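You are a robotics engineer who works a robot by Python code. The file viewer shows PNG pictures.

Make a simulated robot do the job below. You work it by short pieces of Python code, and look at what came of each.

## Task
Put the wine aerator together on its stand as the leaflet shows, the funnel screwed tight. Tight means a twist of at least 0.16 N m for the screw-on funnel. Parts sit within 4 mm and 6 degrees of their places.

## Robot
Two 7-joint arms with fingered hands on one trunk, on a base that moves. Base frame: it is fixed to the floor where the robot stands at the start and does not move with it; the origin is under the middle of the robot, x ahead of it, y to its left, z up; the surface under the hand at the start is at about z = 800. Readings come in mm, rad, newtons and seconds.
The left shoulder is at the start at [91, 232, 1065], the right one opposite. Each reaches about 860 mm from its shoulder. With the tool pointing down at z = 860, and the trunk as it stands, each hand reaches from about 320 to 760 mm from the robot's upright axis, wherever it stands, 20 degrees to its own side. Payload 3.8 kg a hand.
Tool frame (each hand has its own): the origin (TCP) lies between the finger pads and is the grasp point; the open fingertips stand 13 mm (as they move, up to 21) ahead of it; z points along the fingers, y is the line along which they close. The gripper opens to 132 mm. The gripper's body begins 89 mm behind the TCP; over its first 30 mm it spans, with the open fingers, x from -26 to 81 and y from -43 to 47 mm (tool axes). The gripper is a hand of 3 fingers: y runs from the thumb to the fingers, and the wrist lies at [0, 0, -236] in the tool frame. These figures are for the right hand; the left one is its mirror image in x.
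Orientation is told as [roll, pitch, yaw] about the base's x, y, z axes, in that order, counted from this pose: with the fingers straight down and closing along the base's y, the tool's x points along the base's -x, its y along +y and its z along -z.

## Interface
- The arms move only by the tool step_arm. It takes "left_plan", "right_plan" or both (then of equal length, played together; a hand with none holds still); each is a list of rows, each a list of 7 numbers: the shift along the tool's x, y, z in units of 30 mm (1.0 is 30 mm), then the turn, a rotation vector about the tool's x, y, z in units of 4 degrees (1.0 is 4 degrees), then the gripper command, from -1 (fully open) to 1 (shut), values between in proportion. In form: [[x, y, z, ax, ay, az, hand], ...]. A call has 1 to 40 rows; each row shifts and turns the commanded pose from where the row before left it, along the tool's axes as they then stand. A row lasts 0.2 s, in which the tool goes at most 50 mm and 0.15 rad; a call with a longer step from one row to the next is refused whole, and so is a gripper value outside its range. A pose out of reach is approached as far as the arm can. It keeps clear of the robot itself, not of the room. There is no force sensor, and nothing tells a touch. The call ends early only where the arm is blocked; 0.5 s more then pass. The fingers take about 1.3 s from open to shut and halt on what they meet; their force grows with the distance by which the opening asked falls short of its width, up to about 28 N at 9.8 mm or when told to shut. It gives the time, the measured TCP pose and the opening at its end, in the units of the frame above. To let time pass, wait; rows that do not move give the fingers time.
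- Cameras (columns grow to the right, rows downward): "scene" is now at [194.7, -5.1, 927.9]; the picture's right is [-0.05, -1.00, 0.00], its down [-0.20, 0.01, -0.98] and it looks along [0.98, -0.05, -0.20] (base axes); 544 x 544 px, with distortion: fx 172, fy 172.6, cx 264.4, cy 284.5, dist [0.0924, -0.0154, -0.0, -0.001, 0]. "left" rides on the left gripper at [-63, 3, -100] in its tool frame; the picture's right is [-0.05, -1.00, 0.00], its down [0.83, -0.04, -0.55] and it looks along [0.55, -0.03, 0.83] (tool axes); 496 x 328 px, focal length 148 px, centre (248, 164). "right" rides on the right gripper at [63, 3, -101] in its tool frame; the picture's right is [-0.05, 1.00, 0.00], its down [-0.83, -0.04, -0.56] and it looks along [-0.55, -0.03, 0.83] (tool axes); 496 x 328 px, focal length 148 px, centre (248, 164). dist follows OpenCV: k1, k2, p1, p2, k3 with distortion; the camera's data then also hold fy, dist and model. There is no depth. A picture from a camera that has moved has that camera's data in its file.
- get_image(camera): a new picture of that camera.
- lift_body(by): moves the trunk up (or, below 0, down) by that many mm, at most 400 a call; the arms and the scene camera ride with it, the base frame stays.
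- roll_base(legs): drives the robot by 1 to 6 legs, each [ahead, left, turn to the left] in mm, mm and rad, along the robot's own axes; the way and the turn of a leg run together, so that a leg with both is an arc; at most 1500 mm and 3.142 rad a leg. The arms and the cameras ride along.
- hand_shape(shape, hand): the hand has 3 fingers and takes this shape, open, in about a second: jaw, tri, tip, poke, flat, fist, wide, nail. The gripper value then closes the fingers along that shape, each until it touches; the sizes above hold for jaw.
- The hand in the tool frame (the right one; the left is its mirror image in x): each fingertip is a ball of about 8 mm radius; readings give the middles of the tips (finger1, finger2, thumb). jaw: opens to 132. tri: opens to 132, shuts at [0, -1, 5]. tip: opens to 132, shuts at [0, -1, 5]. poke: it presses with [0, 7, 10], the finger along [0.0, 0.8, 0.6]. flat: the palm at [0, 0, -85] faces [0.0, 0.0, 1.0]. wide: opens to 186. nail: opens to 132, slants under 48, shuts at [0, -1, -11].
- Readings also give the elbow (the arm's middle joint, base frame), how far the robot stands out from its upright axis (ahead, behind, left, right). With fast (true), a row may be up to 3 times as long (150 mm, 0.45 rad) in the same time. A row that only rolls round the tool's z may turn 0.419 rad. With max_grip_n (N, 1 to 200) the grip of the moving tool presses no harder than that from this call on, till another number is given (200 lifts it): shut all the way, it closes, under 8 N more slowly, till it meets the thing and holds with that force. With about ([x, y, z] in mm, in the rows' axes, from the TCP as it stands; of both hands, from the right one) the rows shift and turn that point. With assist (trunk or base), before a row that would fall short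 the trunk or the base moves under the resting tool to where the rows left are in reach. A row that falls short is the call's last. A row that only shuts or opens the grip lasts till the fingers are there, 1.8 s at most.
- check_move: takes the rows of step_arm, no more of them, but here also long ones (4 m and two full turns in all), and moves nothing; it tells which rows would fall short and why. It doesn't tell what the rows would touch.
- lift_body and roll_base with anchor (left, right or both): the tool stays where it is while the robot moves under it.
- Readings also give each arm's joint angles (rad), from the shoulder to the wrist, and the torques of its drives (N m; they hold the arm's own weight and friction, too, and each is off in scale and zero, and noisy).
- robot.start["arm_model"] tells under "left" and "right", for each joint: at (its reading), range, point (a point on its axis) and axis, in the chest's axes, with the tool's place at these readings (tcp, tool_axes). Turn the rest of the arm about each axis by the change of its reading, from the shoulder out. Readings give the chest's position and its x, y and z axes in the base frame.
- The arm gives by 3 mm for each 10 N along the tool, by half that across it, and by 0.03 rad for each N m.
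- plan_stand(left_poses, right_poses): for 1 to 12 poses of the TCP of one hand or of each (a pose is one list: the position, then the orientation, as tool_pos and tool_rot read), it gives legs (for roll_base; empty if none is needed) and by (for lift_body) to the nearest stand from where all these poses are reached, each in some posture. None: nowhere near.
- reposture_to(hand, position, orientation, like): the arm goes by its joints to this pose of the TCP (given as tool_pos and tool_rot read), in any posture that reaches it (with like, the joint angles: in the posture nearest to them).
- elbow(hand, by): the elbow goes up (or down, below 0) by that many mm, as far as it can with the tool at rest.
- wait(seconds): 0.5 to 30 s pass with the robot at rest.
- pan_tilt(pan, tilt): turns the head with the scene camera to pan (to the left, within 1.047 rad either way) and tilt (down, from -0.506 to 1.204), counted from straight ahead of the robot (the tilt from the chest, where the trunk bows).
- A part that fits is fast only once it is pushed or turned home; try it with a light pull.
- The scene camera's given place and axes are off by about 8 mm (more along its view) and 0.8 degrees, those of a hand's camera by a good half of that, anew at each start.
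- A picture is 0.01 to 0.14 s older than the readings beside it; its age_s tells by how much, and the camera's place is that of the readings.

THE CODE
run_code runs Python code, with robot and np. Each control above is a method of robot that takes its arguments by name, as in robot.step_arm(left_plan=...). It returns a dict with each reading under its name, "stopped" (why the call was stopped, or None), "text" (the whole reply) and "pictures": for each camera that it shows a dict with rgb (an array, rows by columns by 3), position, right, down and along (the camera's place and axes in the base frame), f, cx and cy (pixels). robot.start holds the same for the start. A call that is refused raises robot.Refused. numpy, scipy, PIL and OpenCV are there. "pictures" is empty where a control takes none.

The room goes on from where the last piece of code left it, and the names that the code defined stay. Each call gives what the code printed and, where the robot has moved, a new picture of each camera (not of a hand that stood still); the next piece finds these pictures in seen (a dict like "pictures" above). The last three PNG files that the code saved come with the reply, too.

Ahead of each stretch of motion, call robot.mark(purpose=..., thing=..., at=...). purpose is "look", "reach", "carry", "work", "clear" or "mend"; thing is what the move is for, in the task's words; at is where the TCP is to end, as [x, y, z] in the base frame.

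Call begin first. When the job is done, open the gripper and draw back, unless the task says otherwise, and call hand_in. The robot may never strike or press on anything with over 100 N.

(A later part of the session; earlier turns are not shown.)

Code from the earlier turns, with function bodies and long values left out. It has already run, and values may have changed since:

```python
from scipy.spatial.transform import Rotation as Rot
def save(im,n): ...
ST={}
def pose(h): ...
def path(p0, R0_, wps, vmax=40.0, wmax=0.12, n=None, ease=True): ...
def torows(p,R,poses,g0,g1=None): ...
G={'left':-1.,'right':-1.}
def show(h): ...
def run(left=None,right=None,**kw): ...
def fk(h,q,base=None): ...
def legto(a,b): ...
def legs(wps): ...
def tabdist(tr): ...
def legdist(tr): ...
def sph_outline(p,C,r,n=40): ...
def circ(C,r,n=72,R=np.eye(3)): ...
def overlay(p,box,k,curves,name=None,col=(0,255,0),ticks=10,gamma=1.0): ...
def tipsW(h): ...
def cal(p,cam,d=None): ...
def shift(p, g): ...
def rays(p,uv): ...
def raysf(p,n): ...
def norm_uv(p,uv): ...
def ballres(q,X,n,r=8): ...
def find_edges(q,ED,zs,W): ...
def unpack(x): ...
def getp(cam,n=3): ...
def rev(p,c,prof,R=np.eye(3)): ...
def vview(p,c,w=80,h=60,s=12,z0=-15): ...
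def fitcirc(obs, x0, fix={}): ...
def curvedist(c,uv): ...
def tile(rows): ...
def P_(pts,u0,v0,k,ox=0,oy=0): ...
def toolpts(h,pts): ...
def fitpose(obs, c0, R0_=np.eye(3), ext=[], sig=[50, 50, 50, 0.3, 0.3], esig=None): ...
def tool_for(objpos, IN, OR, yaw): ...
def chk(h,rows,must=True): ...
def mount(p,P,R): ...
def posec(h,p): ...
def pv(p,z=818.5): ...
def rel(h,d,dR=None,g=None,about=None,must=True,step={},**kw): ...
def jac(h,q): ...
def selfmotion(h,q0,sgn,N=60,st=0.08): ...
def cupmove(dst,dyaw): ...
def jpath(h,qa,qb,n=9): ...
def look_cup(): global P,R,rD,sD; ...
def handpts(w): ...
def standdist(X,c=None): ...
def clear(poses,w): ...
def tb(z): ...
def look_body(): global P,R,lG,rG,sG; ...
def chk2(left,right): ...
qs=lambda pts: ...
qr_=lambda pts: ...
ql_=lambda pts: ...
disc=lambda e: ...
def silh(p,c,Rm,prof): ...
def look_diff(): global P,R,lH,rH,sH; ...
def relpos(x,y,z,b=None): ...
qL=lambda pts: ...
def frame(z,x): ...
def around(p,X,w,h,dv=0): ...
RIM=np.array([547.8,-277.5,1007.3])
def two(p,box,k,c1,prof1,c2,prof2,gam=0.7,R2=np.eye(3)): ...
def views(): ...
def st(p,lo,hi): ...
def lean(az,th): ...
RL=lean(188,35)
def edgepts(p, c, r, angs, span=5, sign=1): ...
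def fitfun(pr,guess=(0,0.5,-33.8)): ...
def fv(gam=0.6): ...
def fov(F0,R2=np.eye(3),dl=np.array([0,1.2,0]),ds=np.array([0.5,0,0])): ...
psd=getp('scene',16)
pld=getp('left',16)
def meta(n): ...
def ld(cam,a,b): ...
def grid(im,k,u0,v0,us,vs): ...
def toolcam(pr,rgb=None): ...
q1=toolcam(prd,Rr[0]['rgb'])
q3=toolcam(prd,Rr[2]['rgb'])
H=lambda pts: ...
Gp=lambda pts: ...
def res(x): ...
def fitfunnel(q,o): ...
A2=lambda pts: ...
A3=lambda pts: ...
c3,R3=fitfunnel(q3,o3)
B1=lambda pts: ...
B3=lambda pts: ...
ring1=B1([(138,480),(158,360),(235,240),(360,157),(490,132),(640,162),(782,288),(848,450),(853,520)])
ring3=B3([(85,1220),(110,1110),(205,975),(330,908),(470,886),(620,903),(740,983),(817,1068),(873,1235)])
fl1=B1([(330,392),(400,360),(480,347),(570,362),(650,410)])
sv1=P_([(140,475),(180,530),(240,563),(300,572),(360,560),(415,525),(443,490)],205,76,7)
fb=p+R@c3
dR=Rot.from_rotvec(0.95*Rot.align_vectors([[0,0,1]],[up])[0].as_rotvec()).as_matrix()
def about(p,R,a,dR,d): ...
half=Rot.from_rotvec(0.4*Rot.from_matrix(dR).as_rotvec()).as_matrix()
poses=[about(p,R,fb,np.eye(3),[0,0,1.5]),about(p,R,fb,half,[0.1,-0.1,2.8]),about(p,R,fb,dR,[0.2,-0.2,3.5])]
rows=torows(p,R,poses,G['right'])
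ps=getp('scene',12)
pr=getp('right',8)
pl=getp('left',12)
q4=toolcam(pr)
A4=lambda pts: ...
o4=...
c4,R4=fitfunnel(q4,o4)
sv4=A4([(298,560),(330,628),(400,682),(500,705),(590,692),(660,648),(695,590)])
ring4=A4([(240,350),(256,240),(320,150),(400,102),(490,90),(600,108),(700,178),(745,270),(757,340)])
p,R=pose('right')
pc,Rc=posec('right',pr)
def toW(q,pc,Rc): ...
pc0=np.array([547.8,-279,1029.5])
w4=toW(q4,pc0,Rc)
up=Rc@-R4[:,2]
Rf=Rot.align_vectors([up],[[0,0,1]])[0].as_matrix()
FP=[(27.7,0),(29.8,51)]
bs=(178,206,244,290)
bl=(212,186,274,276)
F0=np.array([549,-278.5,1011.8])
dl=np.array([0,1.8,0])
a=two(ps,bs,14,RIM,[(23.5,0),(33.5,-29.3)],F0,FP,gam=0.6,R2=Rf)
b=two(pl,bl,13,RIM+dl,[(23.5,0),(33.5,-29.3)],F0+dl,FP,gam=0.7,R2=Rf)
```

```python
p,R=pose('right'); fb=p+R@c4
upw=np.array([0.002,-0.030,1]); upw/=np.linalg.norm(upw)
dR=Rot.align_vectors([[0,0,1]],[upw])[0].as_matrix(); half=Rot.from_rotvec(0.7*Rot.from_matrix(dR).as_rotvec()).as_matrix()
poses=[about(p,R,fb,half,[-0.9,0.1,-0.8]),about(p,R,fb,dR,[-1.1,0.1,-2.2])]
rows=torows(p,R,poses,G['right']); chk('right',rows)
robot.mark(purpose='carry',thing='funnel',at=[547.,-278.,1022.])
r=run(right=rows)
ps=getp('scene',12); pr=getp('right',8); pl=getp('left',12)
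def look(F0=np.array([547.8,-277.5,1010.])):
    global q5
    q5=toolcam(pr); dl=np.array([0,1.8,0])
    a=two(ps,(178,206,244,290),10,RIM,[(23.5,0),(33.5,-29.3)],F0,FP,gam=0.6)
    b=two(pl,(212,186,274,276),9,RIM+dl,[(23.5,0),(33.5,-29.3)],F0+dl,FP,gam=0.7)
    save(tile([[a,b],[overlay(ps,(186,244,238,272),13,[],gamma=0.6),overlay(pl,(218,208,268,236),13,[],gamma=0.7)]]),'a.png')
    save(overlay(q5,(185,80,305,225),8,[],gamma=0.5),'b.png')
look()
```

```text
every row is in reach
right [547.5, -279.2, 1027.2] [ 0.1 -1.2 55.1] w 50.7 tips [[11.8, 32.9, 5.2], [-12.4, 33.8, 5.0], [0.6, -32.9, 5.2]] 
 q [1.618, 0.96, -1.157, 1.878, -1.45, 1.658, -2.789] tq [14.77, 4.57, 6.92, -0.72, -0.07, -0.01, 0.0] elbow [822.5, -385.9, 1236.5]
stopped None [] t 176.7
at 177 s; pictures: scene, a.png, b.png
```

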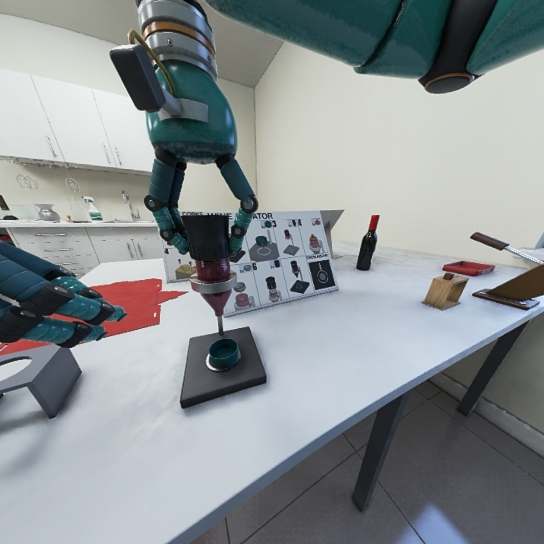

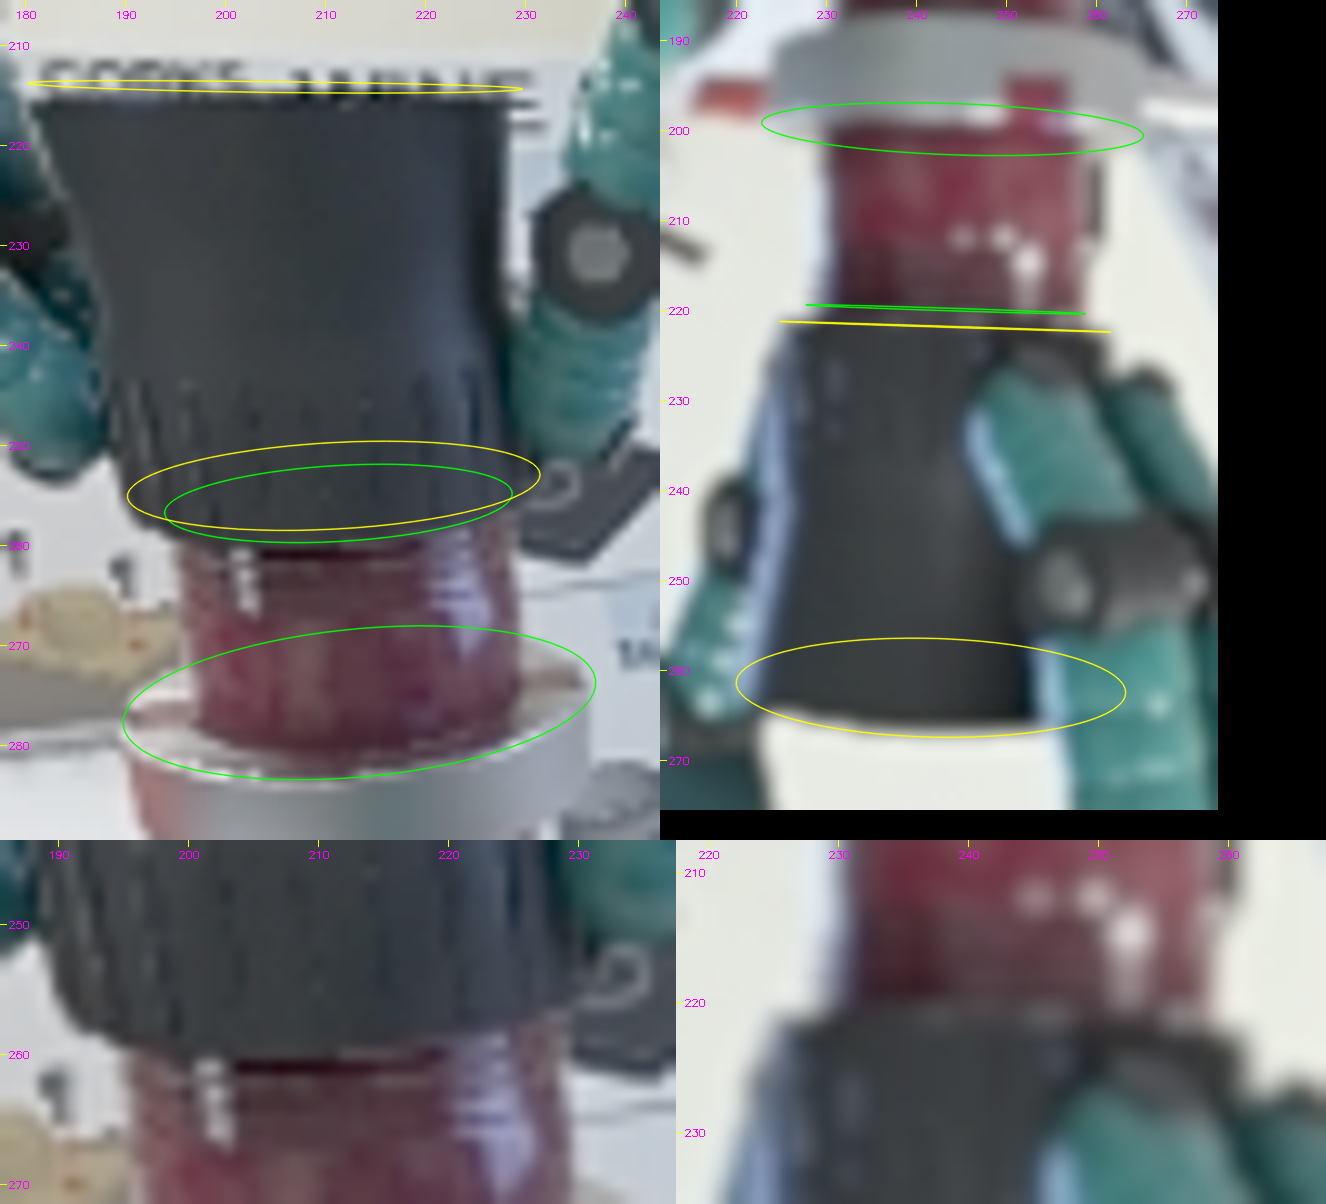

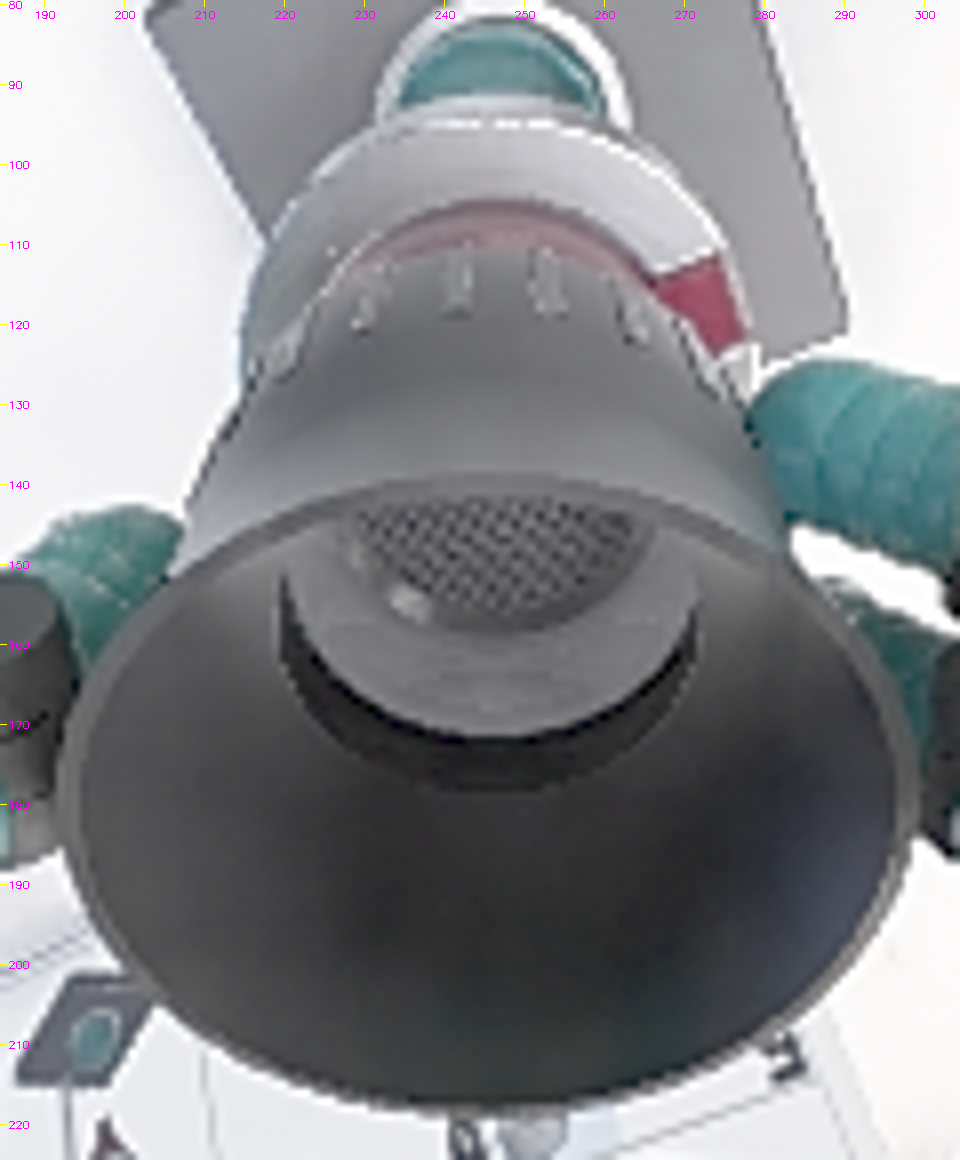

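```python
o5=dict(top=A4([(57,803),(95,675),(262,523),(490,473),(722,525),(882,675),(921,812),(853,971),(702,1078),(490,1118),(272,1073),(123,966)]),hole=A4([(279,600),(290,682),(380,764),(485,792),(600,762),(680,686),(699,605)]),outb=A4([(400,260),(480,248),(590,260)]))
c5,R5=fitfunnel(q5,o5)
sv5=A4([(290,590),(325,660),(400,718),(490,737),(580,720),(655,668),(693,605)])
ring5=A4([(240,370),(262,265),(325,178),(405,133),(495,121),(600,138),(700,205),(748,295),(760,365)])
p,R=pose('right'); pc,Rc=posec('right',pr); print(p,pc)
pc0=np.array([547.5,-279,1026.8]); w5=toW(q5,pc0,Rc)
print('funnel',(pc0+Rc@c5).round(1),'up',(Rc@-R5[:,2]*100).round(1))
for dz in(-1,0,1):
    print(dz,'sieve',fitcirc([(w5,sv5)],[547,-278,1018.8+dz,20.7],fix={2:1018.8+dz})[0],fitcirc([(w5,sv5)],[547,-278,1018.8+dz,20.7],fix={2:1018.8+dz,3:20.7})[0],'ring',fitcirc([(w5,ring5)],[547,-278,978+dz,33.5],fix={2:978+dz})[0])
```

```text
bottom [-1.   0.7 16.7] up [-0.02  0.02 -1.  ] res 0.7
[ 547.5 -279.2 1027.2] [ 548.07 -280.89 1026.06]
funnel [ 547.7 -277.5 1010.1] up [ -1.1   1.1 100. ]
-1 sieve [ 548.3 -276.  1017.8   20.9] [ 548.5 -275.8 1017.8   20.7] ring [ 546.6 -277.5  977.    33.2]
0 sieve [ 548.  -276.4 1018.8   20.7] [ 547.9 -276.5 1018.8   20.7] ring [ 546.3 -277.8  978.    33. ]
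1 sieve [ 547.6 -276.9 1019.8   20.5] [ 547.4 -277.1 1019.8   20.7] ring [ 546.1 -278.1  979.    32.8]
at 177 s; pictures: none, as the robot has not moved
```

```python
p,R=pose('right')
rows=torows(p,R,[(p+[0.4,0.6,-1.0],R),(p+[0.4,0.6,-2.2],R),(p+[0.4,0.6,-3.2],R)],G['right']); chk('right',rows)
r=run(right=rows)
ps=getp('scene',12); pr=getp('right',8); pl=getp('left',12)
look(np.array([547.8,-277.5,1006.]))
```

```text
every row is in reach
right [546.5, -278.5, 1025.2] [ 0.2 -1.2 55.1] w 50.4 tips [[11.8, 32.9, 5.2], [-12.4, 33.8, 5.0], [0.6, -32.9, 5.2]] 
 q [1.613, 0.96, -1.159, 1.876, -1.456, 1.655, -2.794] tq [13.11, 4.22, 5.53, -0.17, -0.21, 0.16, 0.03] elbow [824.5, -387.1, 1235.5]
stopped None [] t 177.5
at 177 s; pictures: scene, a.png, b.png
```

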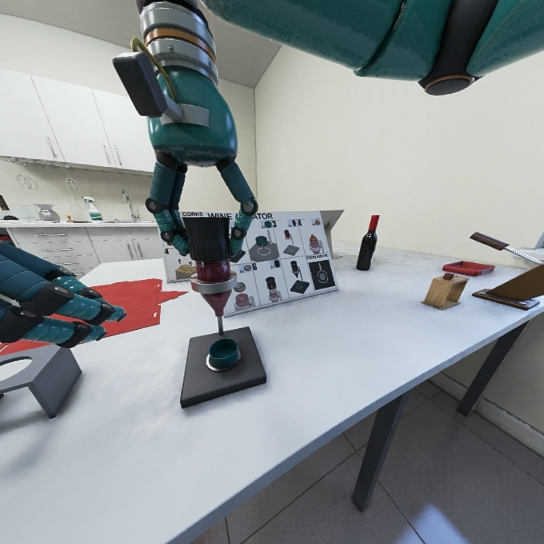

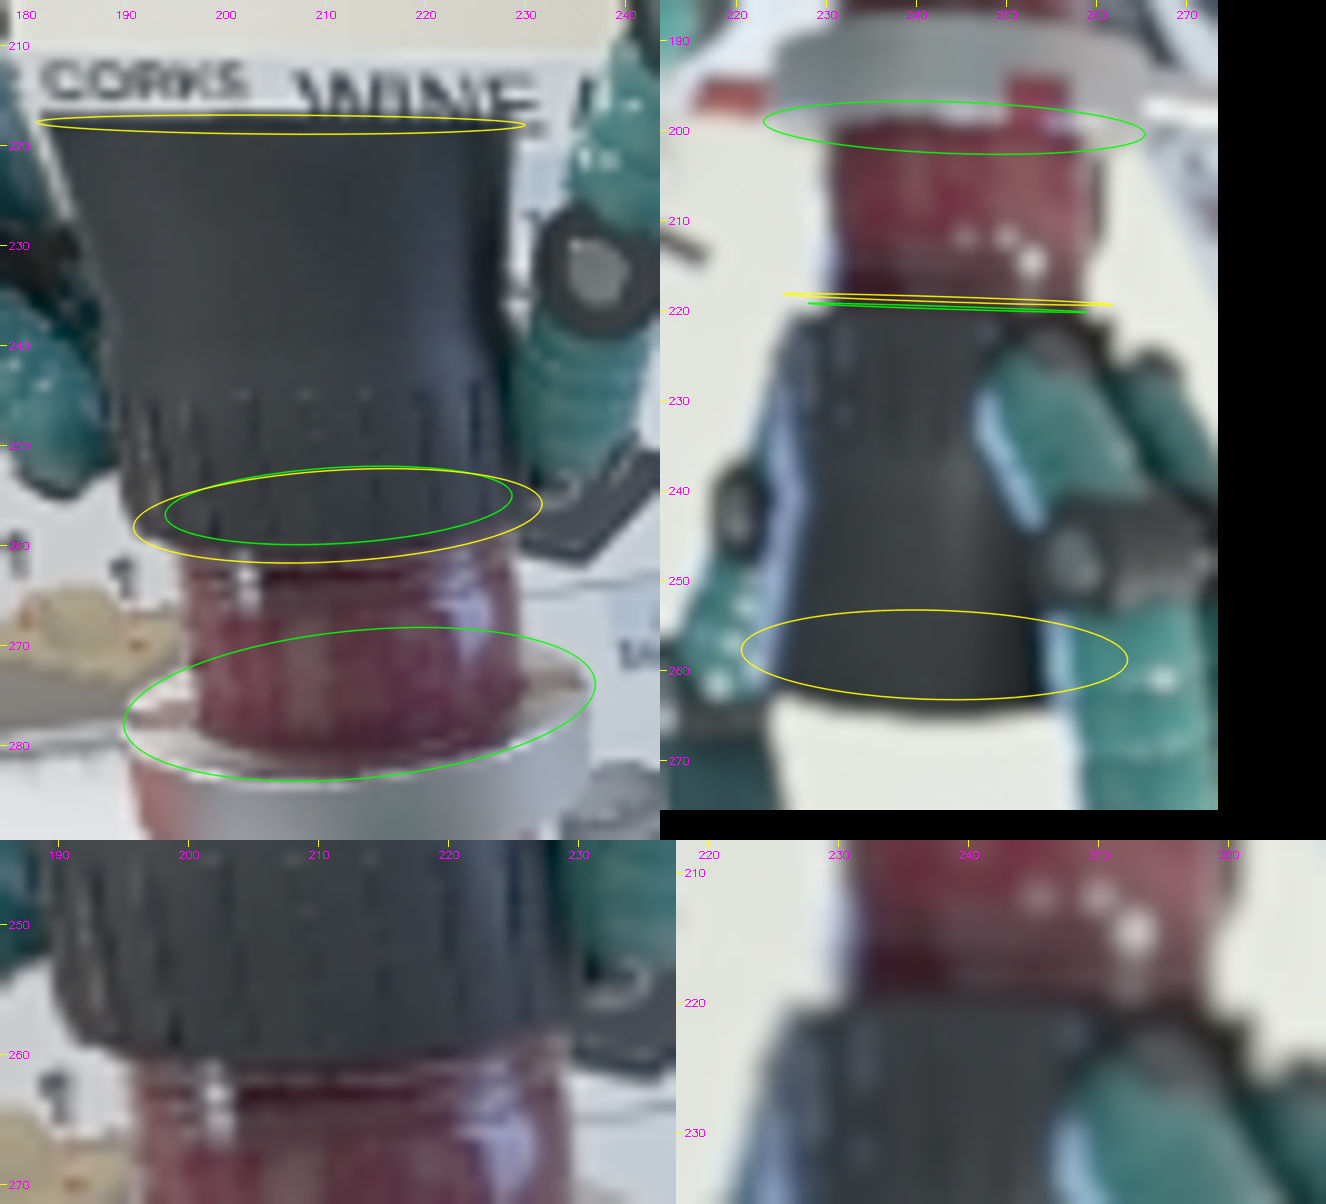

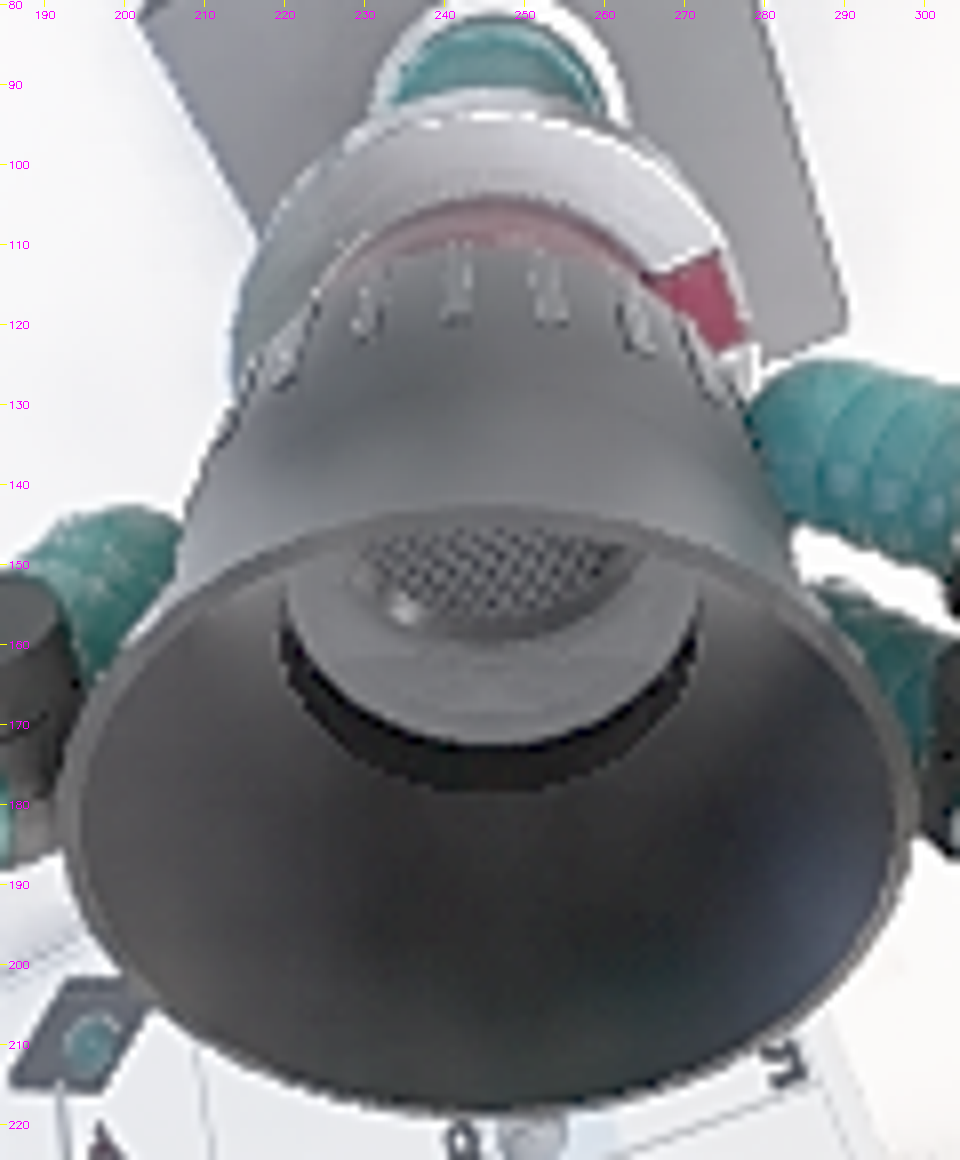

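```python
q6=q5
o6=dict(top=A4([(57,822),(95,700),(262,552),(490,505),(722,555),(880,700),(917,826),(850,977),(700,1080),(490,1119),(272,1075),(123,973)]),hole=A4([(279,625),(292,690),(380,768),(487,794),(600,765),(682,690),(701,620)]),outb=A4([(400,258),(480,245),(590,258)]))
c6,R6=fitfunnel(q6,o6)
sv6=A4([(288,615),(322,672),(400,728),(488,746),(580,730),(655,680),(694,618)])
ring6=A4([(230,370),(252,258),(318,172),(400,126),(490,114),(596,131),(697,198),(746,290),(758,365)])
p,R=pose('right'); pc,Rc=posec('right',pr); print(p,pc)
pc0=np.array([547.5,-279,1024.5]); w6=toW(q6,pc0,Rc)
print('funnel',(pc0+Rc@c6).round(1),'up',(Rc@-R6[:,2]*100).round(1))
for dz in(-1,0,1):
    print(dz,'sieve',fitcirc([(w6,sv6)],[547,-278,1018.8+dz,20.7],fix={2:1018.8+dz})[0],fitcirc([(w6,sv6)],[547,-278,1018.8+dz,20.7],fix={2:1018.8+dz,3:20.7})[0],'ring',fitcirc([(w6,ring6)],[547,-278,978+dz,33.5],fix={2:978+dz})[0])
up=Rc@-R6[:,2]; Rf=Rot.align_vectors([up],[[0,0,1]])[0].as_matrix()
bs=(178,206,244,290); bl=(212,186,274,276); F0=np.array([547.3,-277.3,1007.7]); dl=np.array([0,1.8,0])
a=two(ps,bs,14,RIM,[(23.5,0),(33.5,-29.3)],F0,FP,gam=0.6,R2=Rf)
b=two(pl,bl,13,RIM+dl,[(23.5,0),(33.5,-29.3)],F0+dl,FP,gam=0.7,R2=Rf)
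save(tile([[a,b]]),'a.png')
Ln=[ld('left',654,662),pl]
save(tile([[overlay(st(s,10,200),(218,204,268,240),18,[],gamma=0.6) for s in Ln]]),'b.png')
```

```text
bottom [-0.6  0.8 16.4] up [-0.06  0.01 -1.  ] res 0.8
[ 546.5 -278.5 1025.2] [ 548.41 -280.47 1025.  ]
funnel [ 547.4 -277.8 1008.1] up [ 1.4  3.6 99.9]
-1 sieve [ 548.  -276.6 1017.8   21. ] [ 548.3 -276.2 1017.8   20.7] ring [ 546.4 -278.8  977.    33.2]
0 sieve [ 547.6 -277.1 1018.8   20.8] [ 547.8 -276.9 1018.8   20.7] ring [ 546.1 -279.1  978.    33. ]
1 sieve [ 547.3 -277.5 1019.8   20.6] [ 547.2 -277.6 1019.8   20.7] ring [ 545.9 -279.4  979.    32.7]
at 177 s; pictures: a.png, b.png
```

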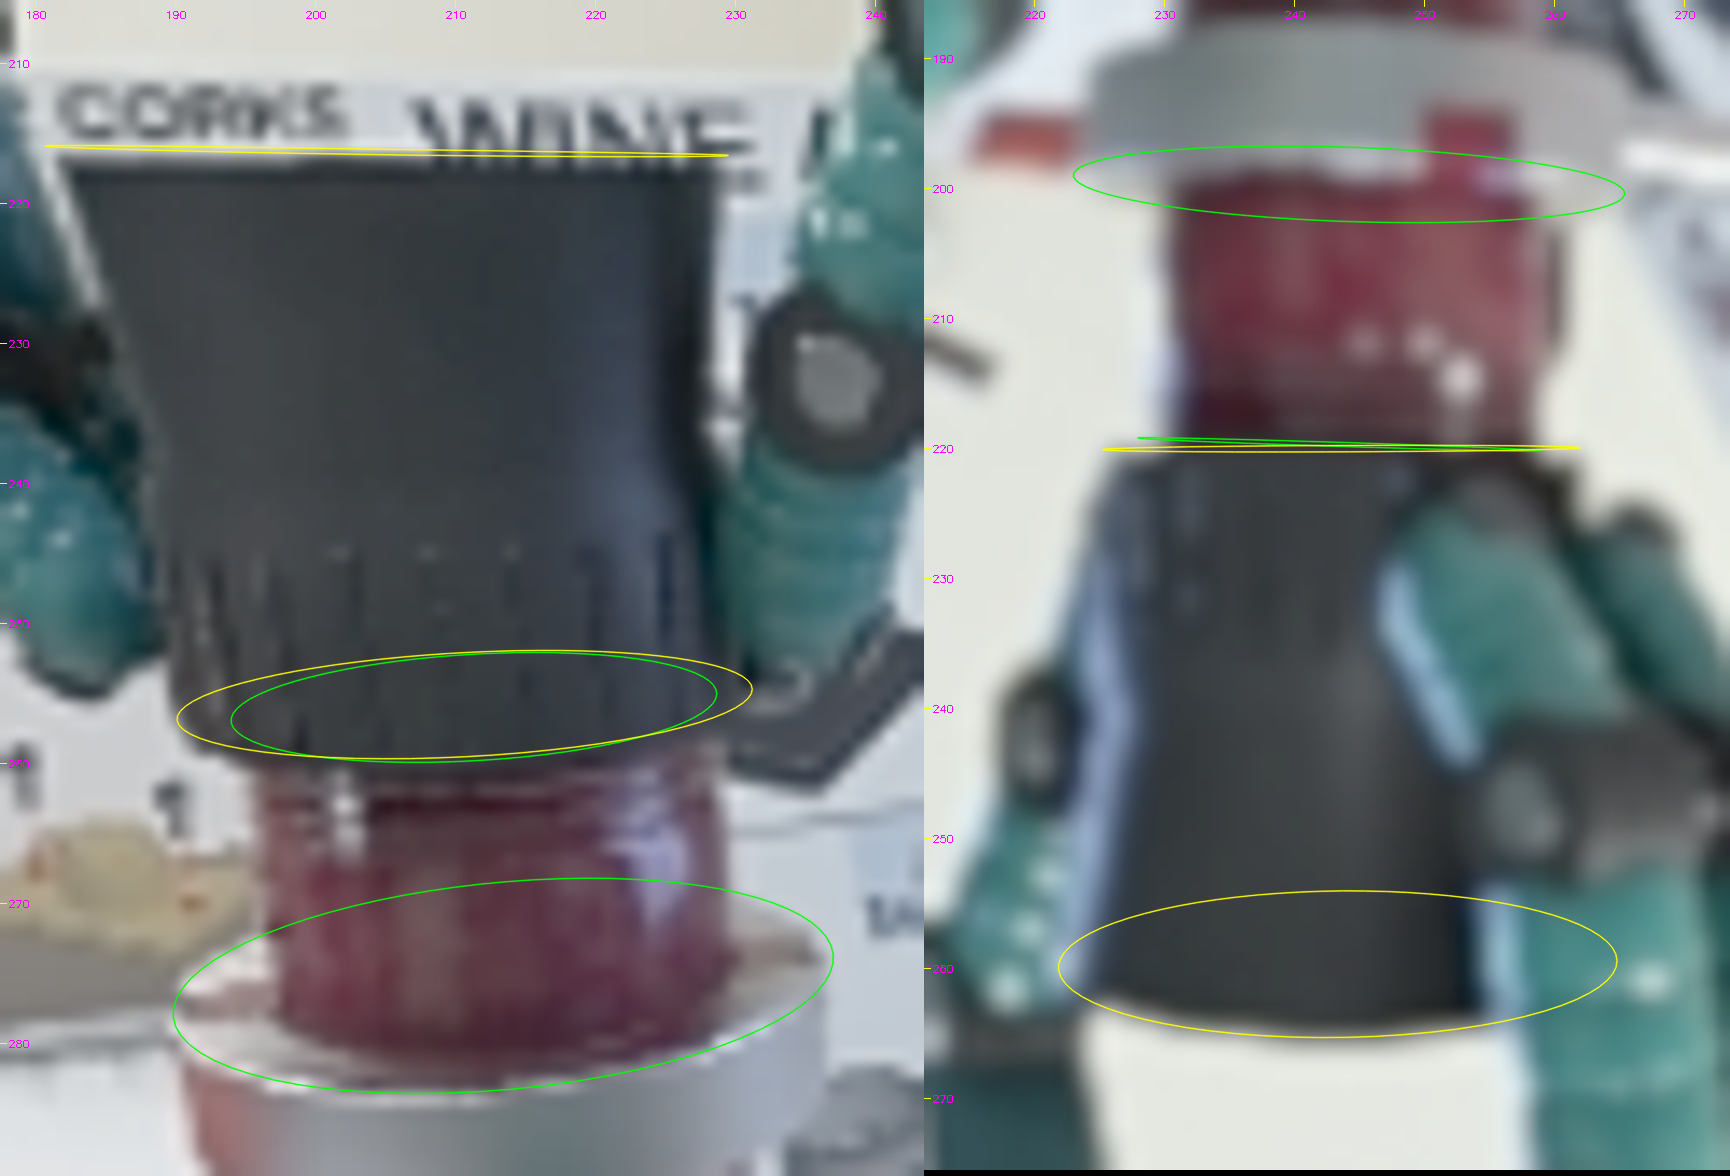

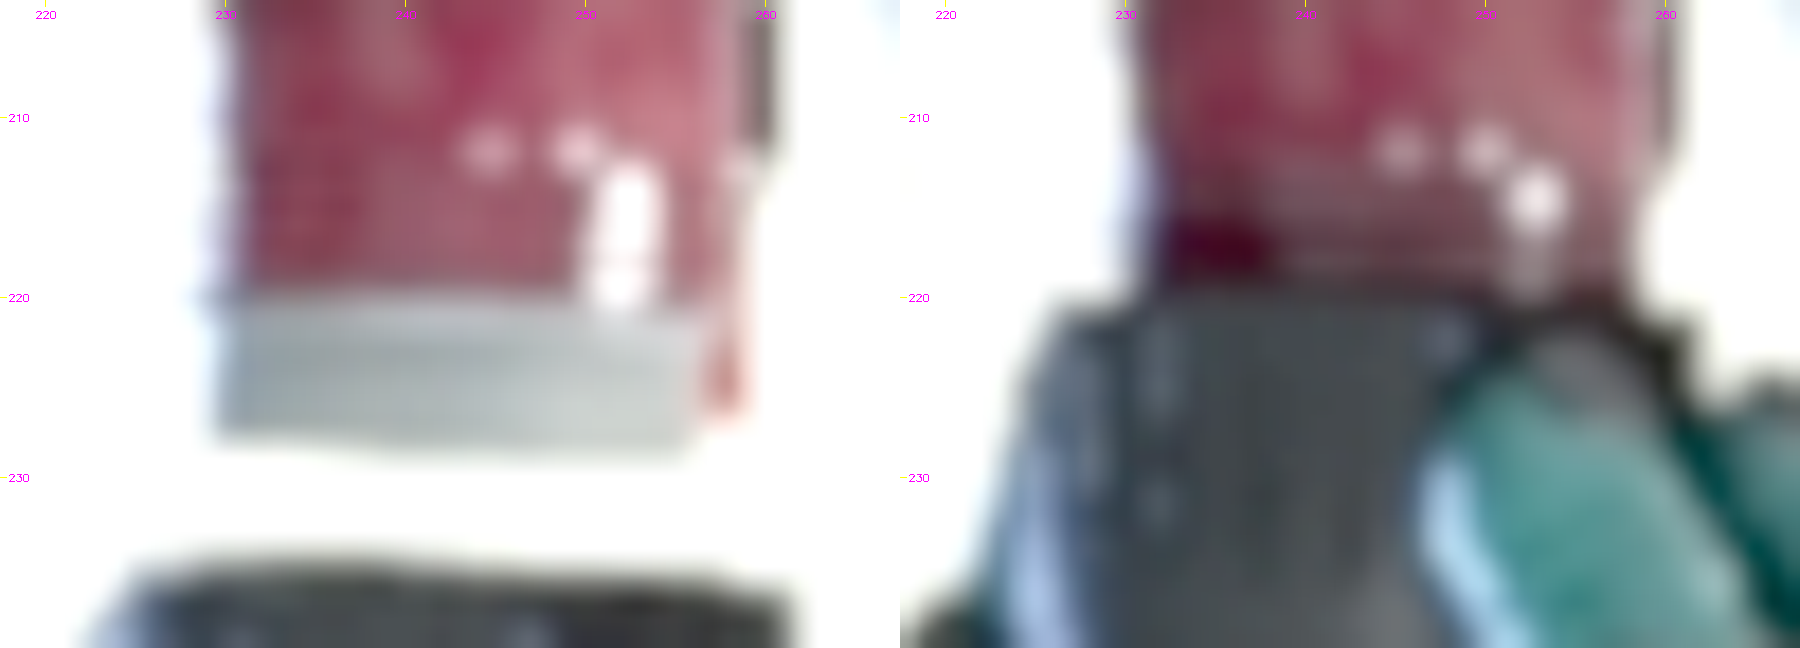

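```python
def screwrows(deg,dz,shift=(0,0),ctool=(-1.4,1.0,4.7),step=8.0,g=None,level=0.):
    p,R=pose('right'); a=p+R@np.array(ctool); N=int(np.ceil(abs(deg)/step))+1
    w=np.ones(N); w[0]=0.5; w[-1]=0.5; ts=np.cumsum(w)/w.sum(); poses=[]
    lv=Rot.align_vectors([[0,0,-1]],[R[:,2]])[0].as_rotvec()*level
    for t in ts:
        Z=Rot.from_euler('z',-deg*t,degrees=True).as_matrix()@Rot.from_rotvec(lv*t).as_matrix(); s_=min(1,3*t)
        poses.append(about(p,R,a,Z,[shift[0]*s_,shift[1]*s_,dz*t]))
    return torows(p,R,poses,G['right'],g)
rows=screwrows(120,-1.0,shift=(-0.3,-0.6)); chk('right',rows)
robot.mark(purpose='work',thing='funnel',at=[547.,-278.,1023.])
r=run(right=rows)
ps=getp('scene',10); pr=getp('right',6); pl=getp('left',10)
look(np.array([547.8,-277.5,1006.]))
```

```text
every row is in reach
right [544.8, -276.8, 1024.1] [  0.3  -1.3 -65.1] w 50.4 tips [[12.4, 32.5, 5.2], [-11.7, 33.6, 4.4], [0.7, -33.0, 4.4]] 
 q [1.682, 0.962, -1.257, 1.831, -1.388, 1.604, -0.733] tq [14.48, 4.68, 5.64, -1.3, -0.29, 0.54, 0.06] elbow [817.7, -388.6, 1251.2]
stopped None [] t 181.1
at 181 s; pictures: scene, right, a.png, b.png
```

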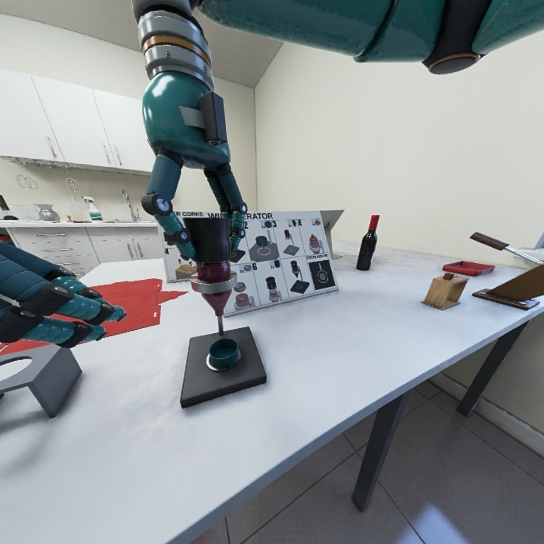

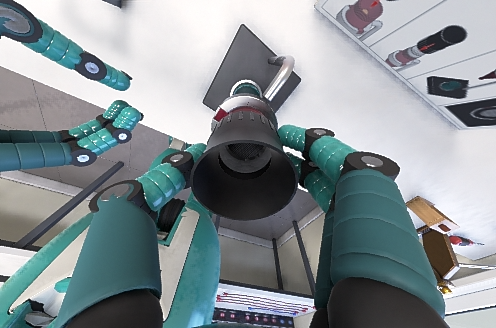

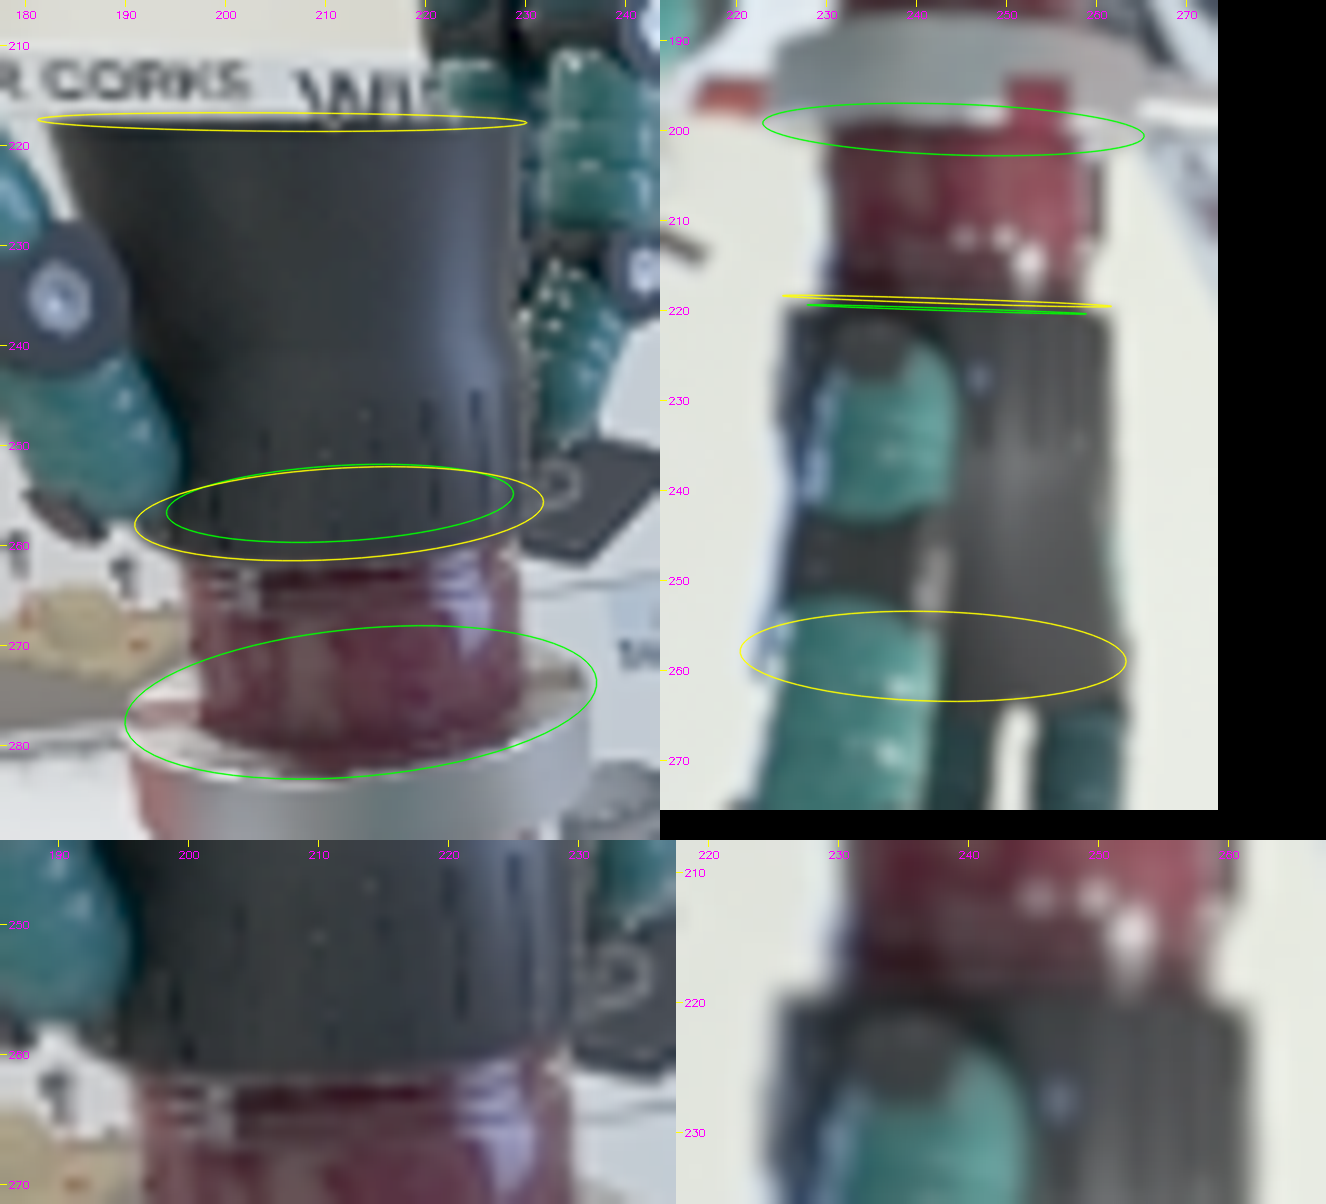

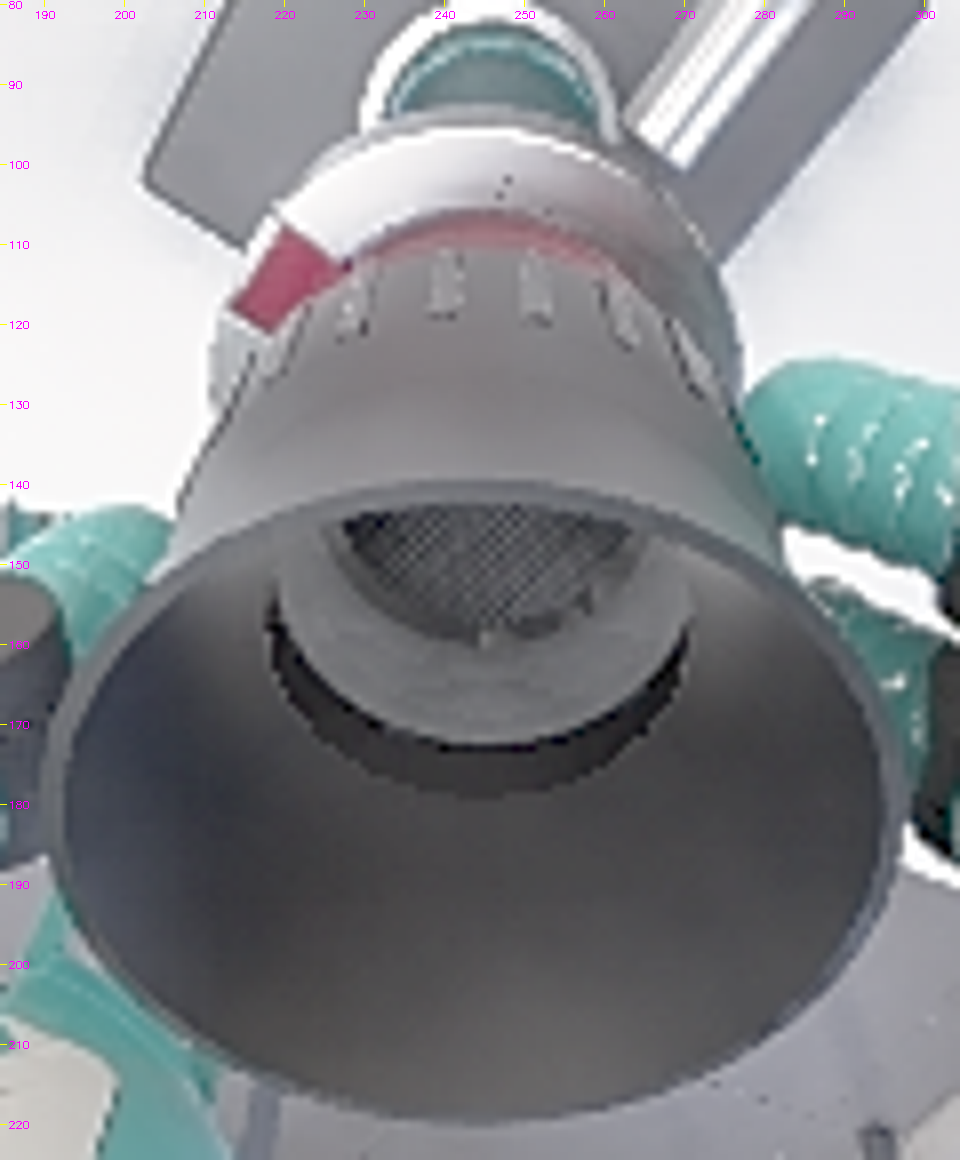

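```python
def force(h,dtau):
    q=np.array(ST[h+'_joint angles']); P_t,Rm,pts,axs=fk(h,q)
    J=np.array([np.cross(axs[i],(P_t-pts[i])/1000) for i in range(7)])
    W=1/np.array([0.6,0.6,0.6,0.35,0.08,0.08,1e3])
    return np.linalg.lstsq(J*W[:,None],np.array(dtau)*W,rcond=None)[0].round(1)
print('force by hand on funnel',force('right',np.array(ST['right_joint torques'])-[14.7,4.9,6.7,-0.65,-0.05,-0.13,0]))
p,R=pose('left')
tp=np.array([494.,-289.,834.8])
poses=path(p,R,[([468,-292,890],RL),(tp+[-2,0,12],RL)],vmax=32)+[(tp+[0,0,6],RL),(tp+[0,0,3],RL),(tp,RL)]
rows=torows(p,R,poses,G['left']); chk('left',rows)
robot.mark(purpose='reach',thing='stand',at=[float(v) for v in tp])
r=run(left=rows); show('right')
ps=getp('scene',6); pl=getp('left',4)
save(overlay(ps,(120,300,290,420),7,[],gamma=0.7),'a.png')
```

```text
force by hand on funnel [ 2.9  0.2 -0.6]
every row is in reach
left [495.7, -289.8, 837.8] [  -0.2   35.  -171.9] w 11.9 tips [[-12.2, 13.0, 5.5], [11.9, 12.8, 4.6], [-0.4, -15.1, 4.1]] 
 q [1.588, 0.644, -1.763, 1.74, -1.651, 0.459, 1.529] tq [13.68, 4.96, 3.23, -1.85, -0.17, 0.18, 0.07] elbow [109.3, -381.4, 1178.0]
stopped None [] t 183.3
right [544.9, -277.3, 1024.1] [  0.2  -1.3 -65. ] w 50.4 tips [[12.4, 32.5, 5.2], [-11.7, 33.6, 4.4], [0.7, -33.0, 4.4]] 
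 q [1.682, 0.963, -1.258, 1.833, -1.389, 1.602, -0.733] tq [13.56, 4.85, 5.5, -1.4, -0.11, 0.49, -0.07] elbow [817.7, -388.6, 1251.2]
at 183 s; pictures: scene, left, a.png
```

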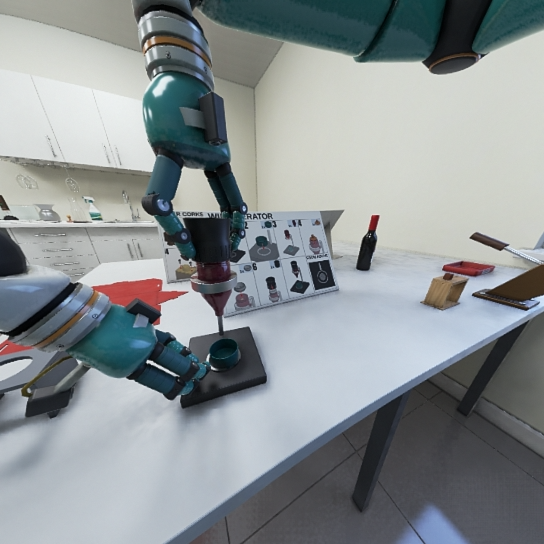

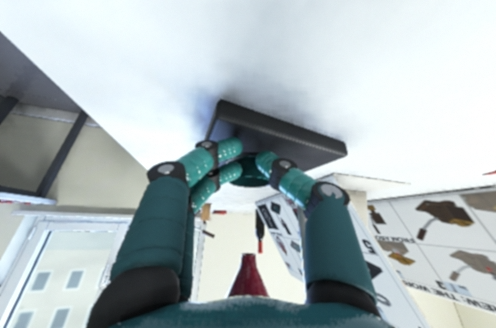

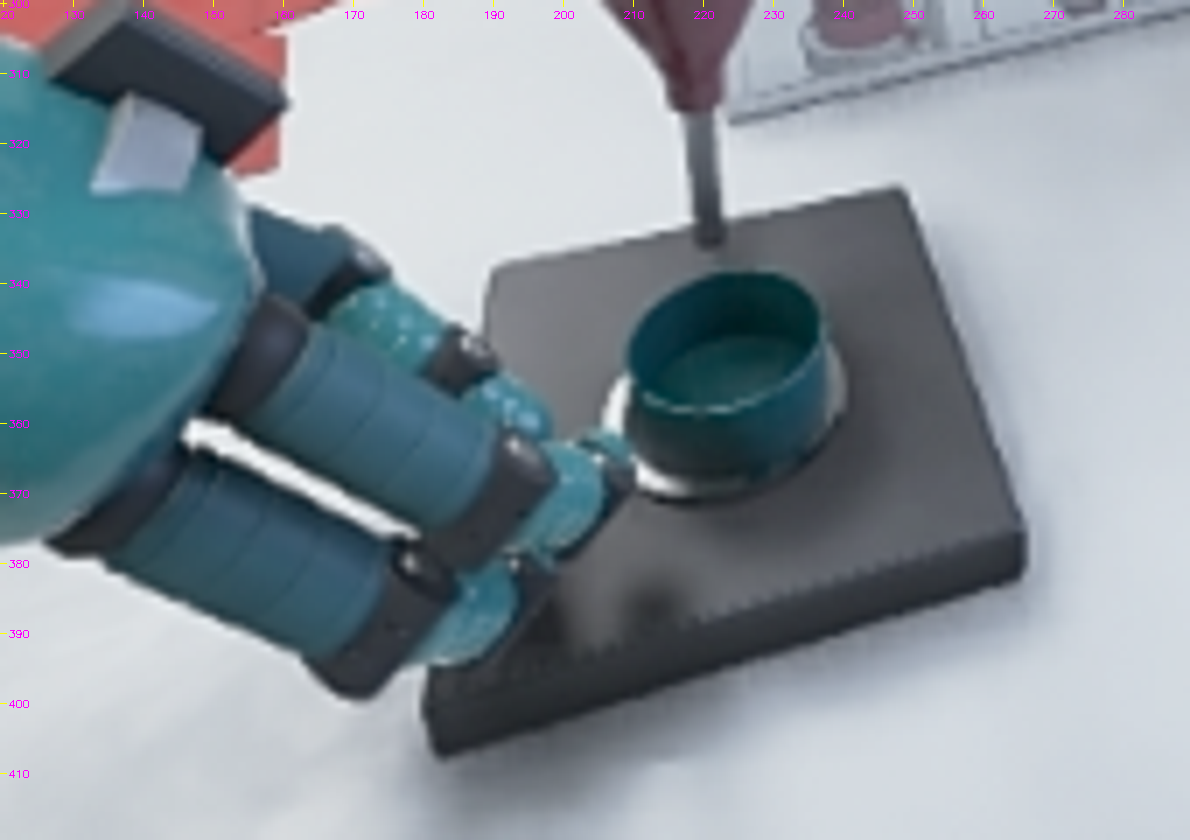

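```python
rows=screwrows(205,-2.1,shift=(-0.6,0.0),ctool=(-1.0,0.6,4.7),step=8.3); chk('right',rows)
robot.mark(purpose='work',thing='funnel',at=[547.,-278.,1022.])
r=run(right=rows)
print('force',force('right',np.array(ST['right_joint torques'])-[14.7,4.9,6.7,-0.65,-0.05,-0.13,0])); show('left')
ps=getp('scene',10); pr=getp('right',6)
def look2(zb):
    global q5
    q5=toolcam(pr)
    a=two(ps,(174,206,248,292),11,RIM,[(33.5,-29.3)],np.array([548.2,-277.5,zb]),FP,gam=0.6)
    save(tile([[a,overlay(q5,(185,80,305,225),7,[],gamma=0.5)]]),'a.png')
look2(1004)
```

```text
every row is in reach
right [546.3, -280.1, 1021.2] [ 0.2 -1.3 89.7] w 50.4 tips [[12.4, 32.5, 5.2], [-11.7, 33.6, 4.4], [0.7, -33.0, 4.4]] 
 q [1.848, 1.021, -1.48, 1.892, -1.326, 1.424, 2.847] tq [14.13, 3.28, 5.82, -1.87, -0.22, -0.29, 0.06] elbow [825.3, -395.6, 1290.1]
stopped None [] t 188.9
force [-0.5  1.2 -2.3]
left [495.8, -289.2, 839.1] [  -0.2   34.9 -172. ] w 11.9 tips [[-11.6, 14.3, 5.0], [11.9, 12.8, 4.6], [-0.4, -15.1, 4.1]] 
 q [1.595, 0.646, -1.761, 1.744, -1.655, 0.463, 1.532] tq [13.26, 3.29, 2.64, -0.78, -0.15, 0.18, 0.18] elbow [110.2, -381.2, 1178.6]
at 189 s; pictures: scene, right, a.png
```

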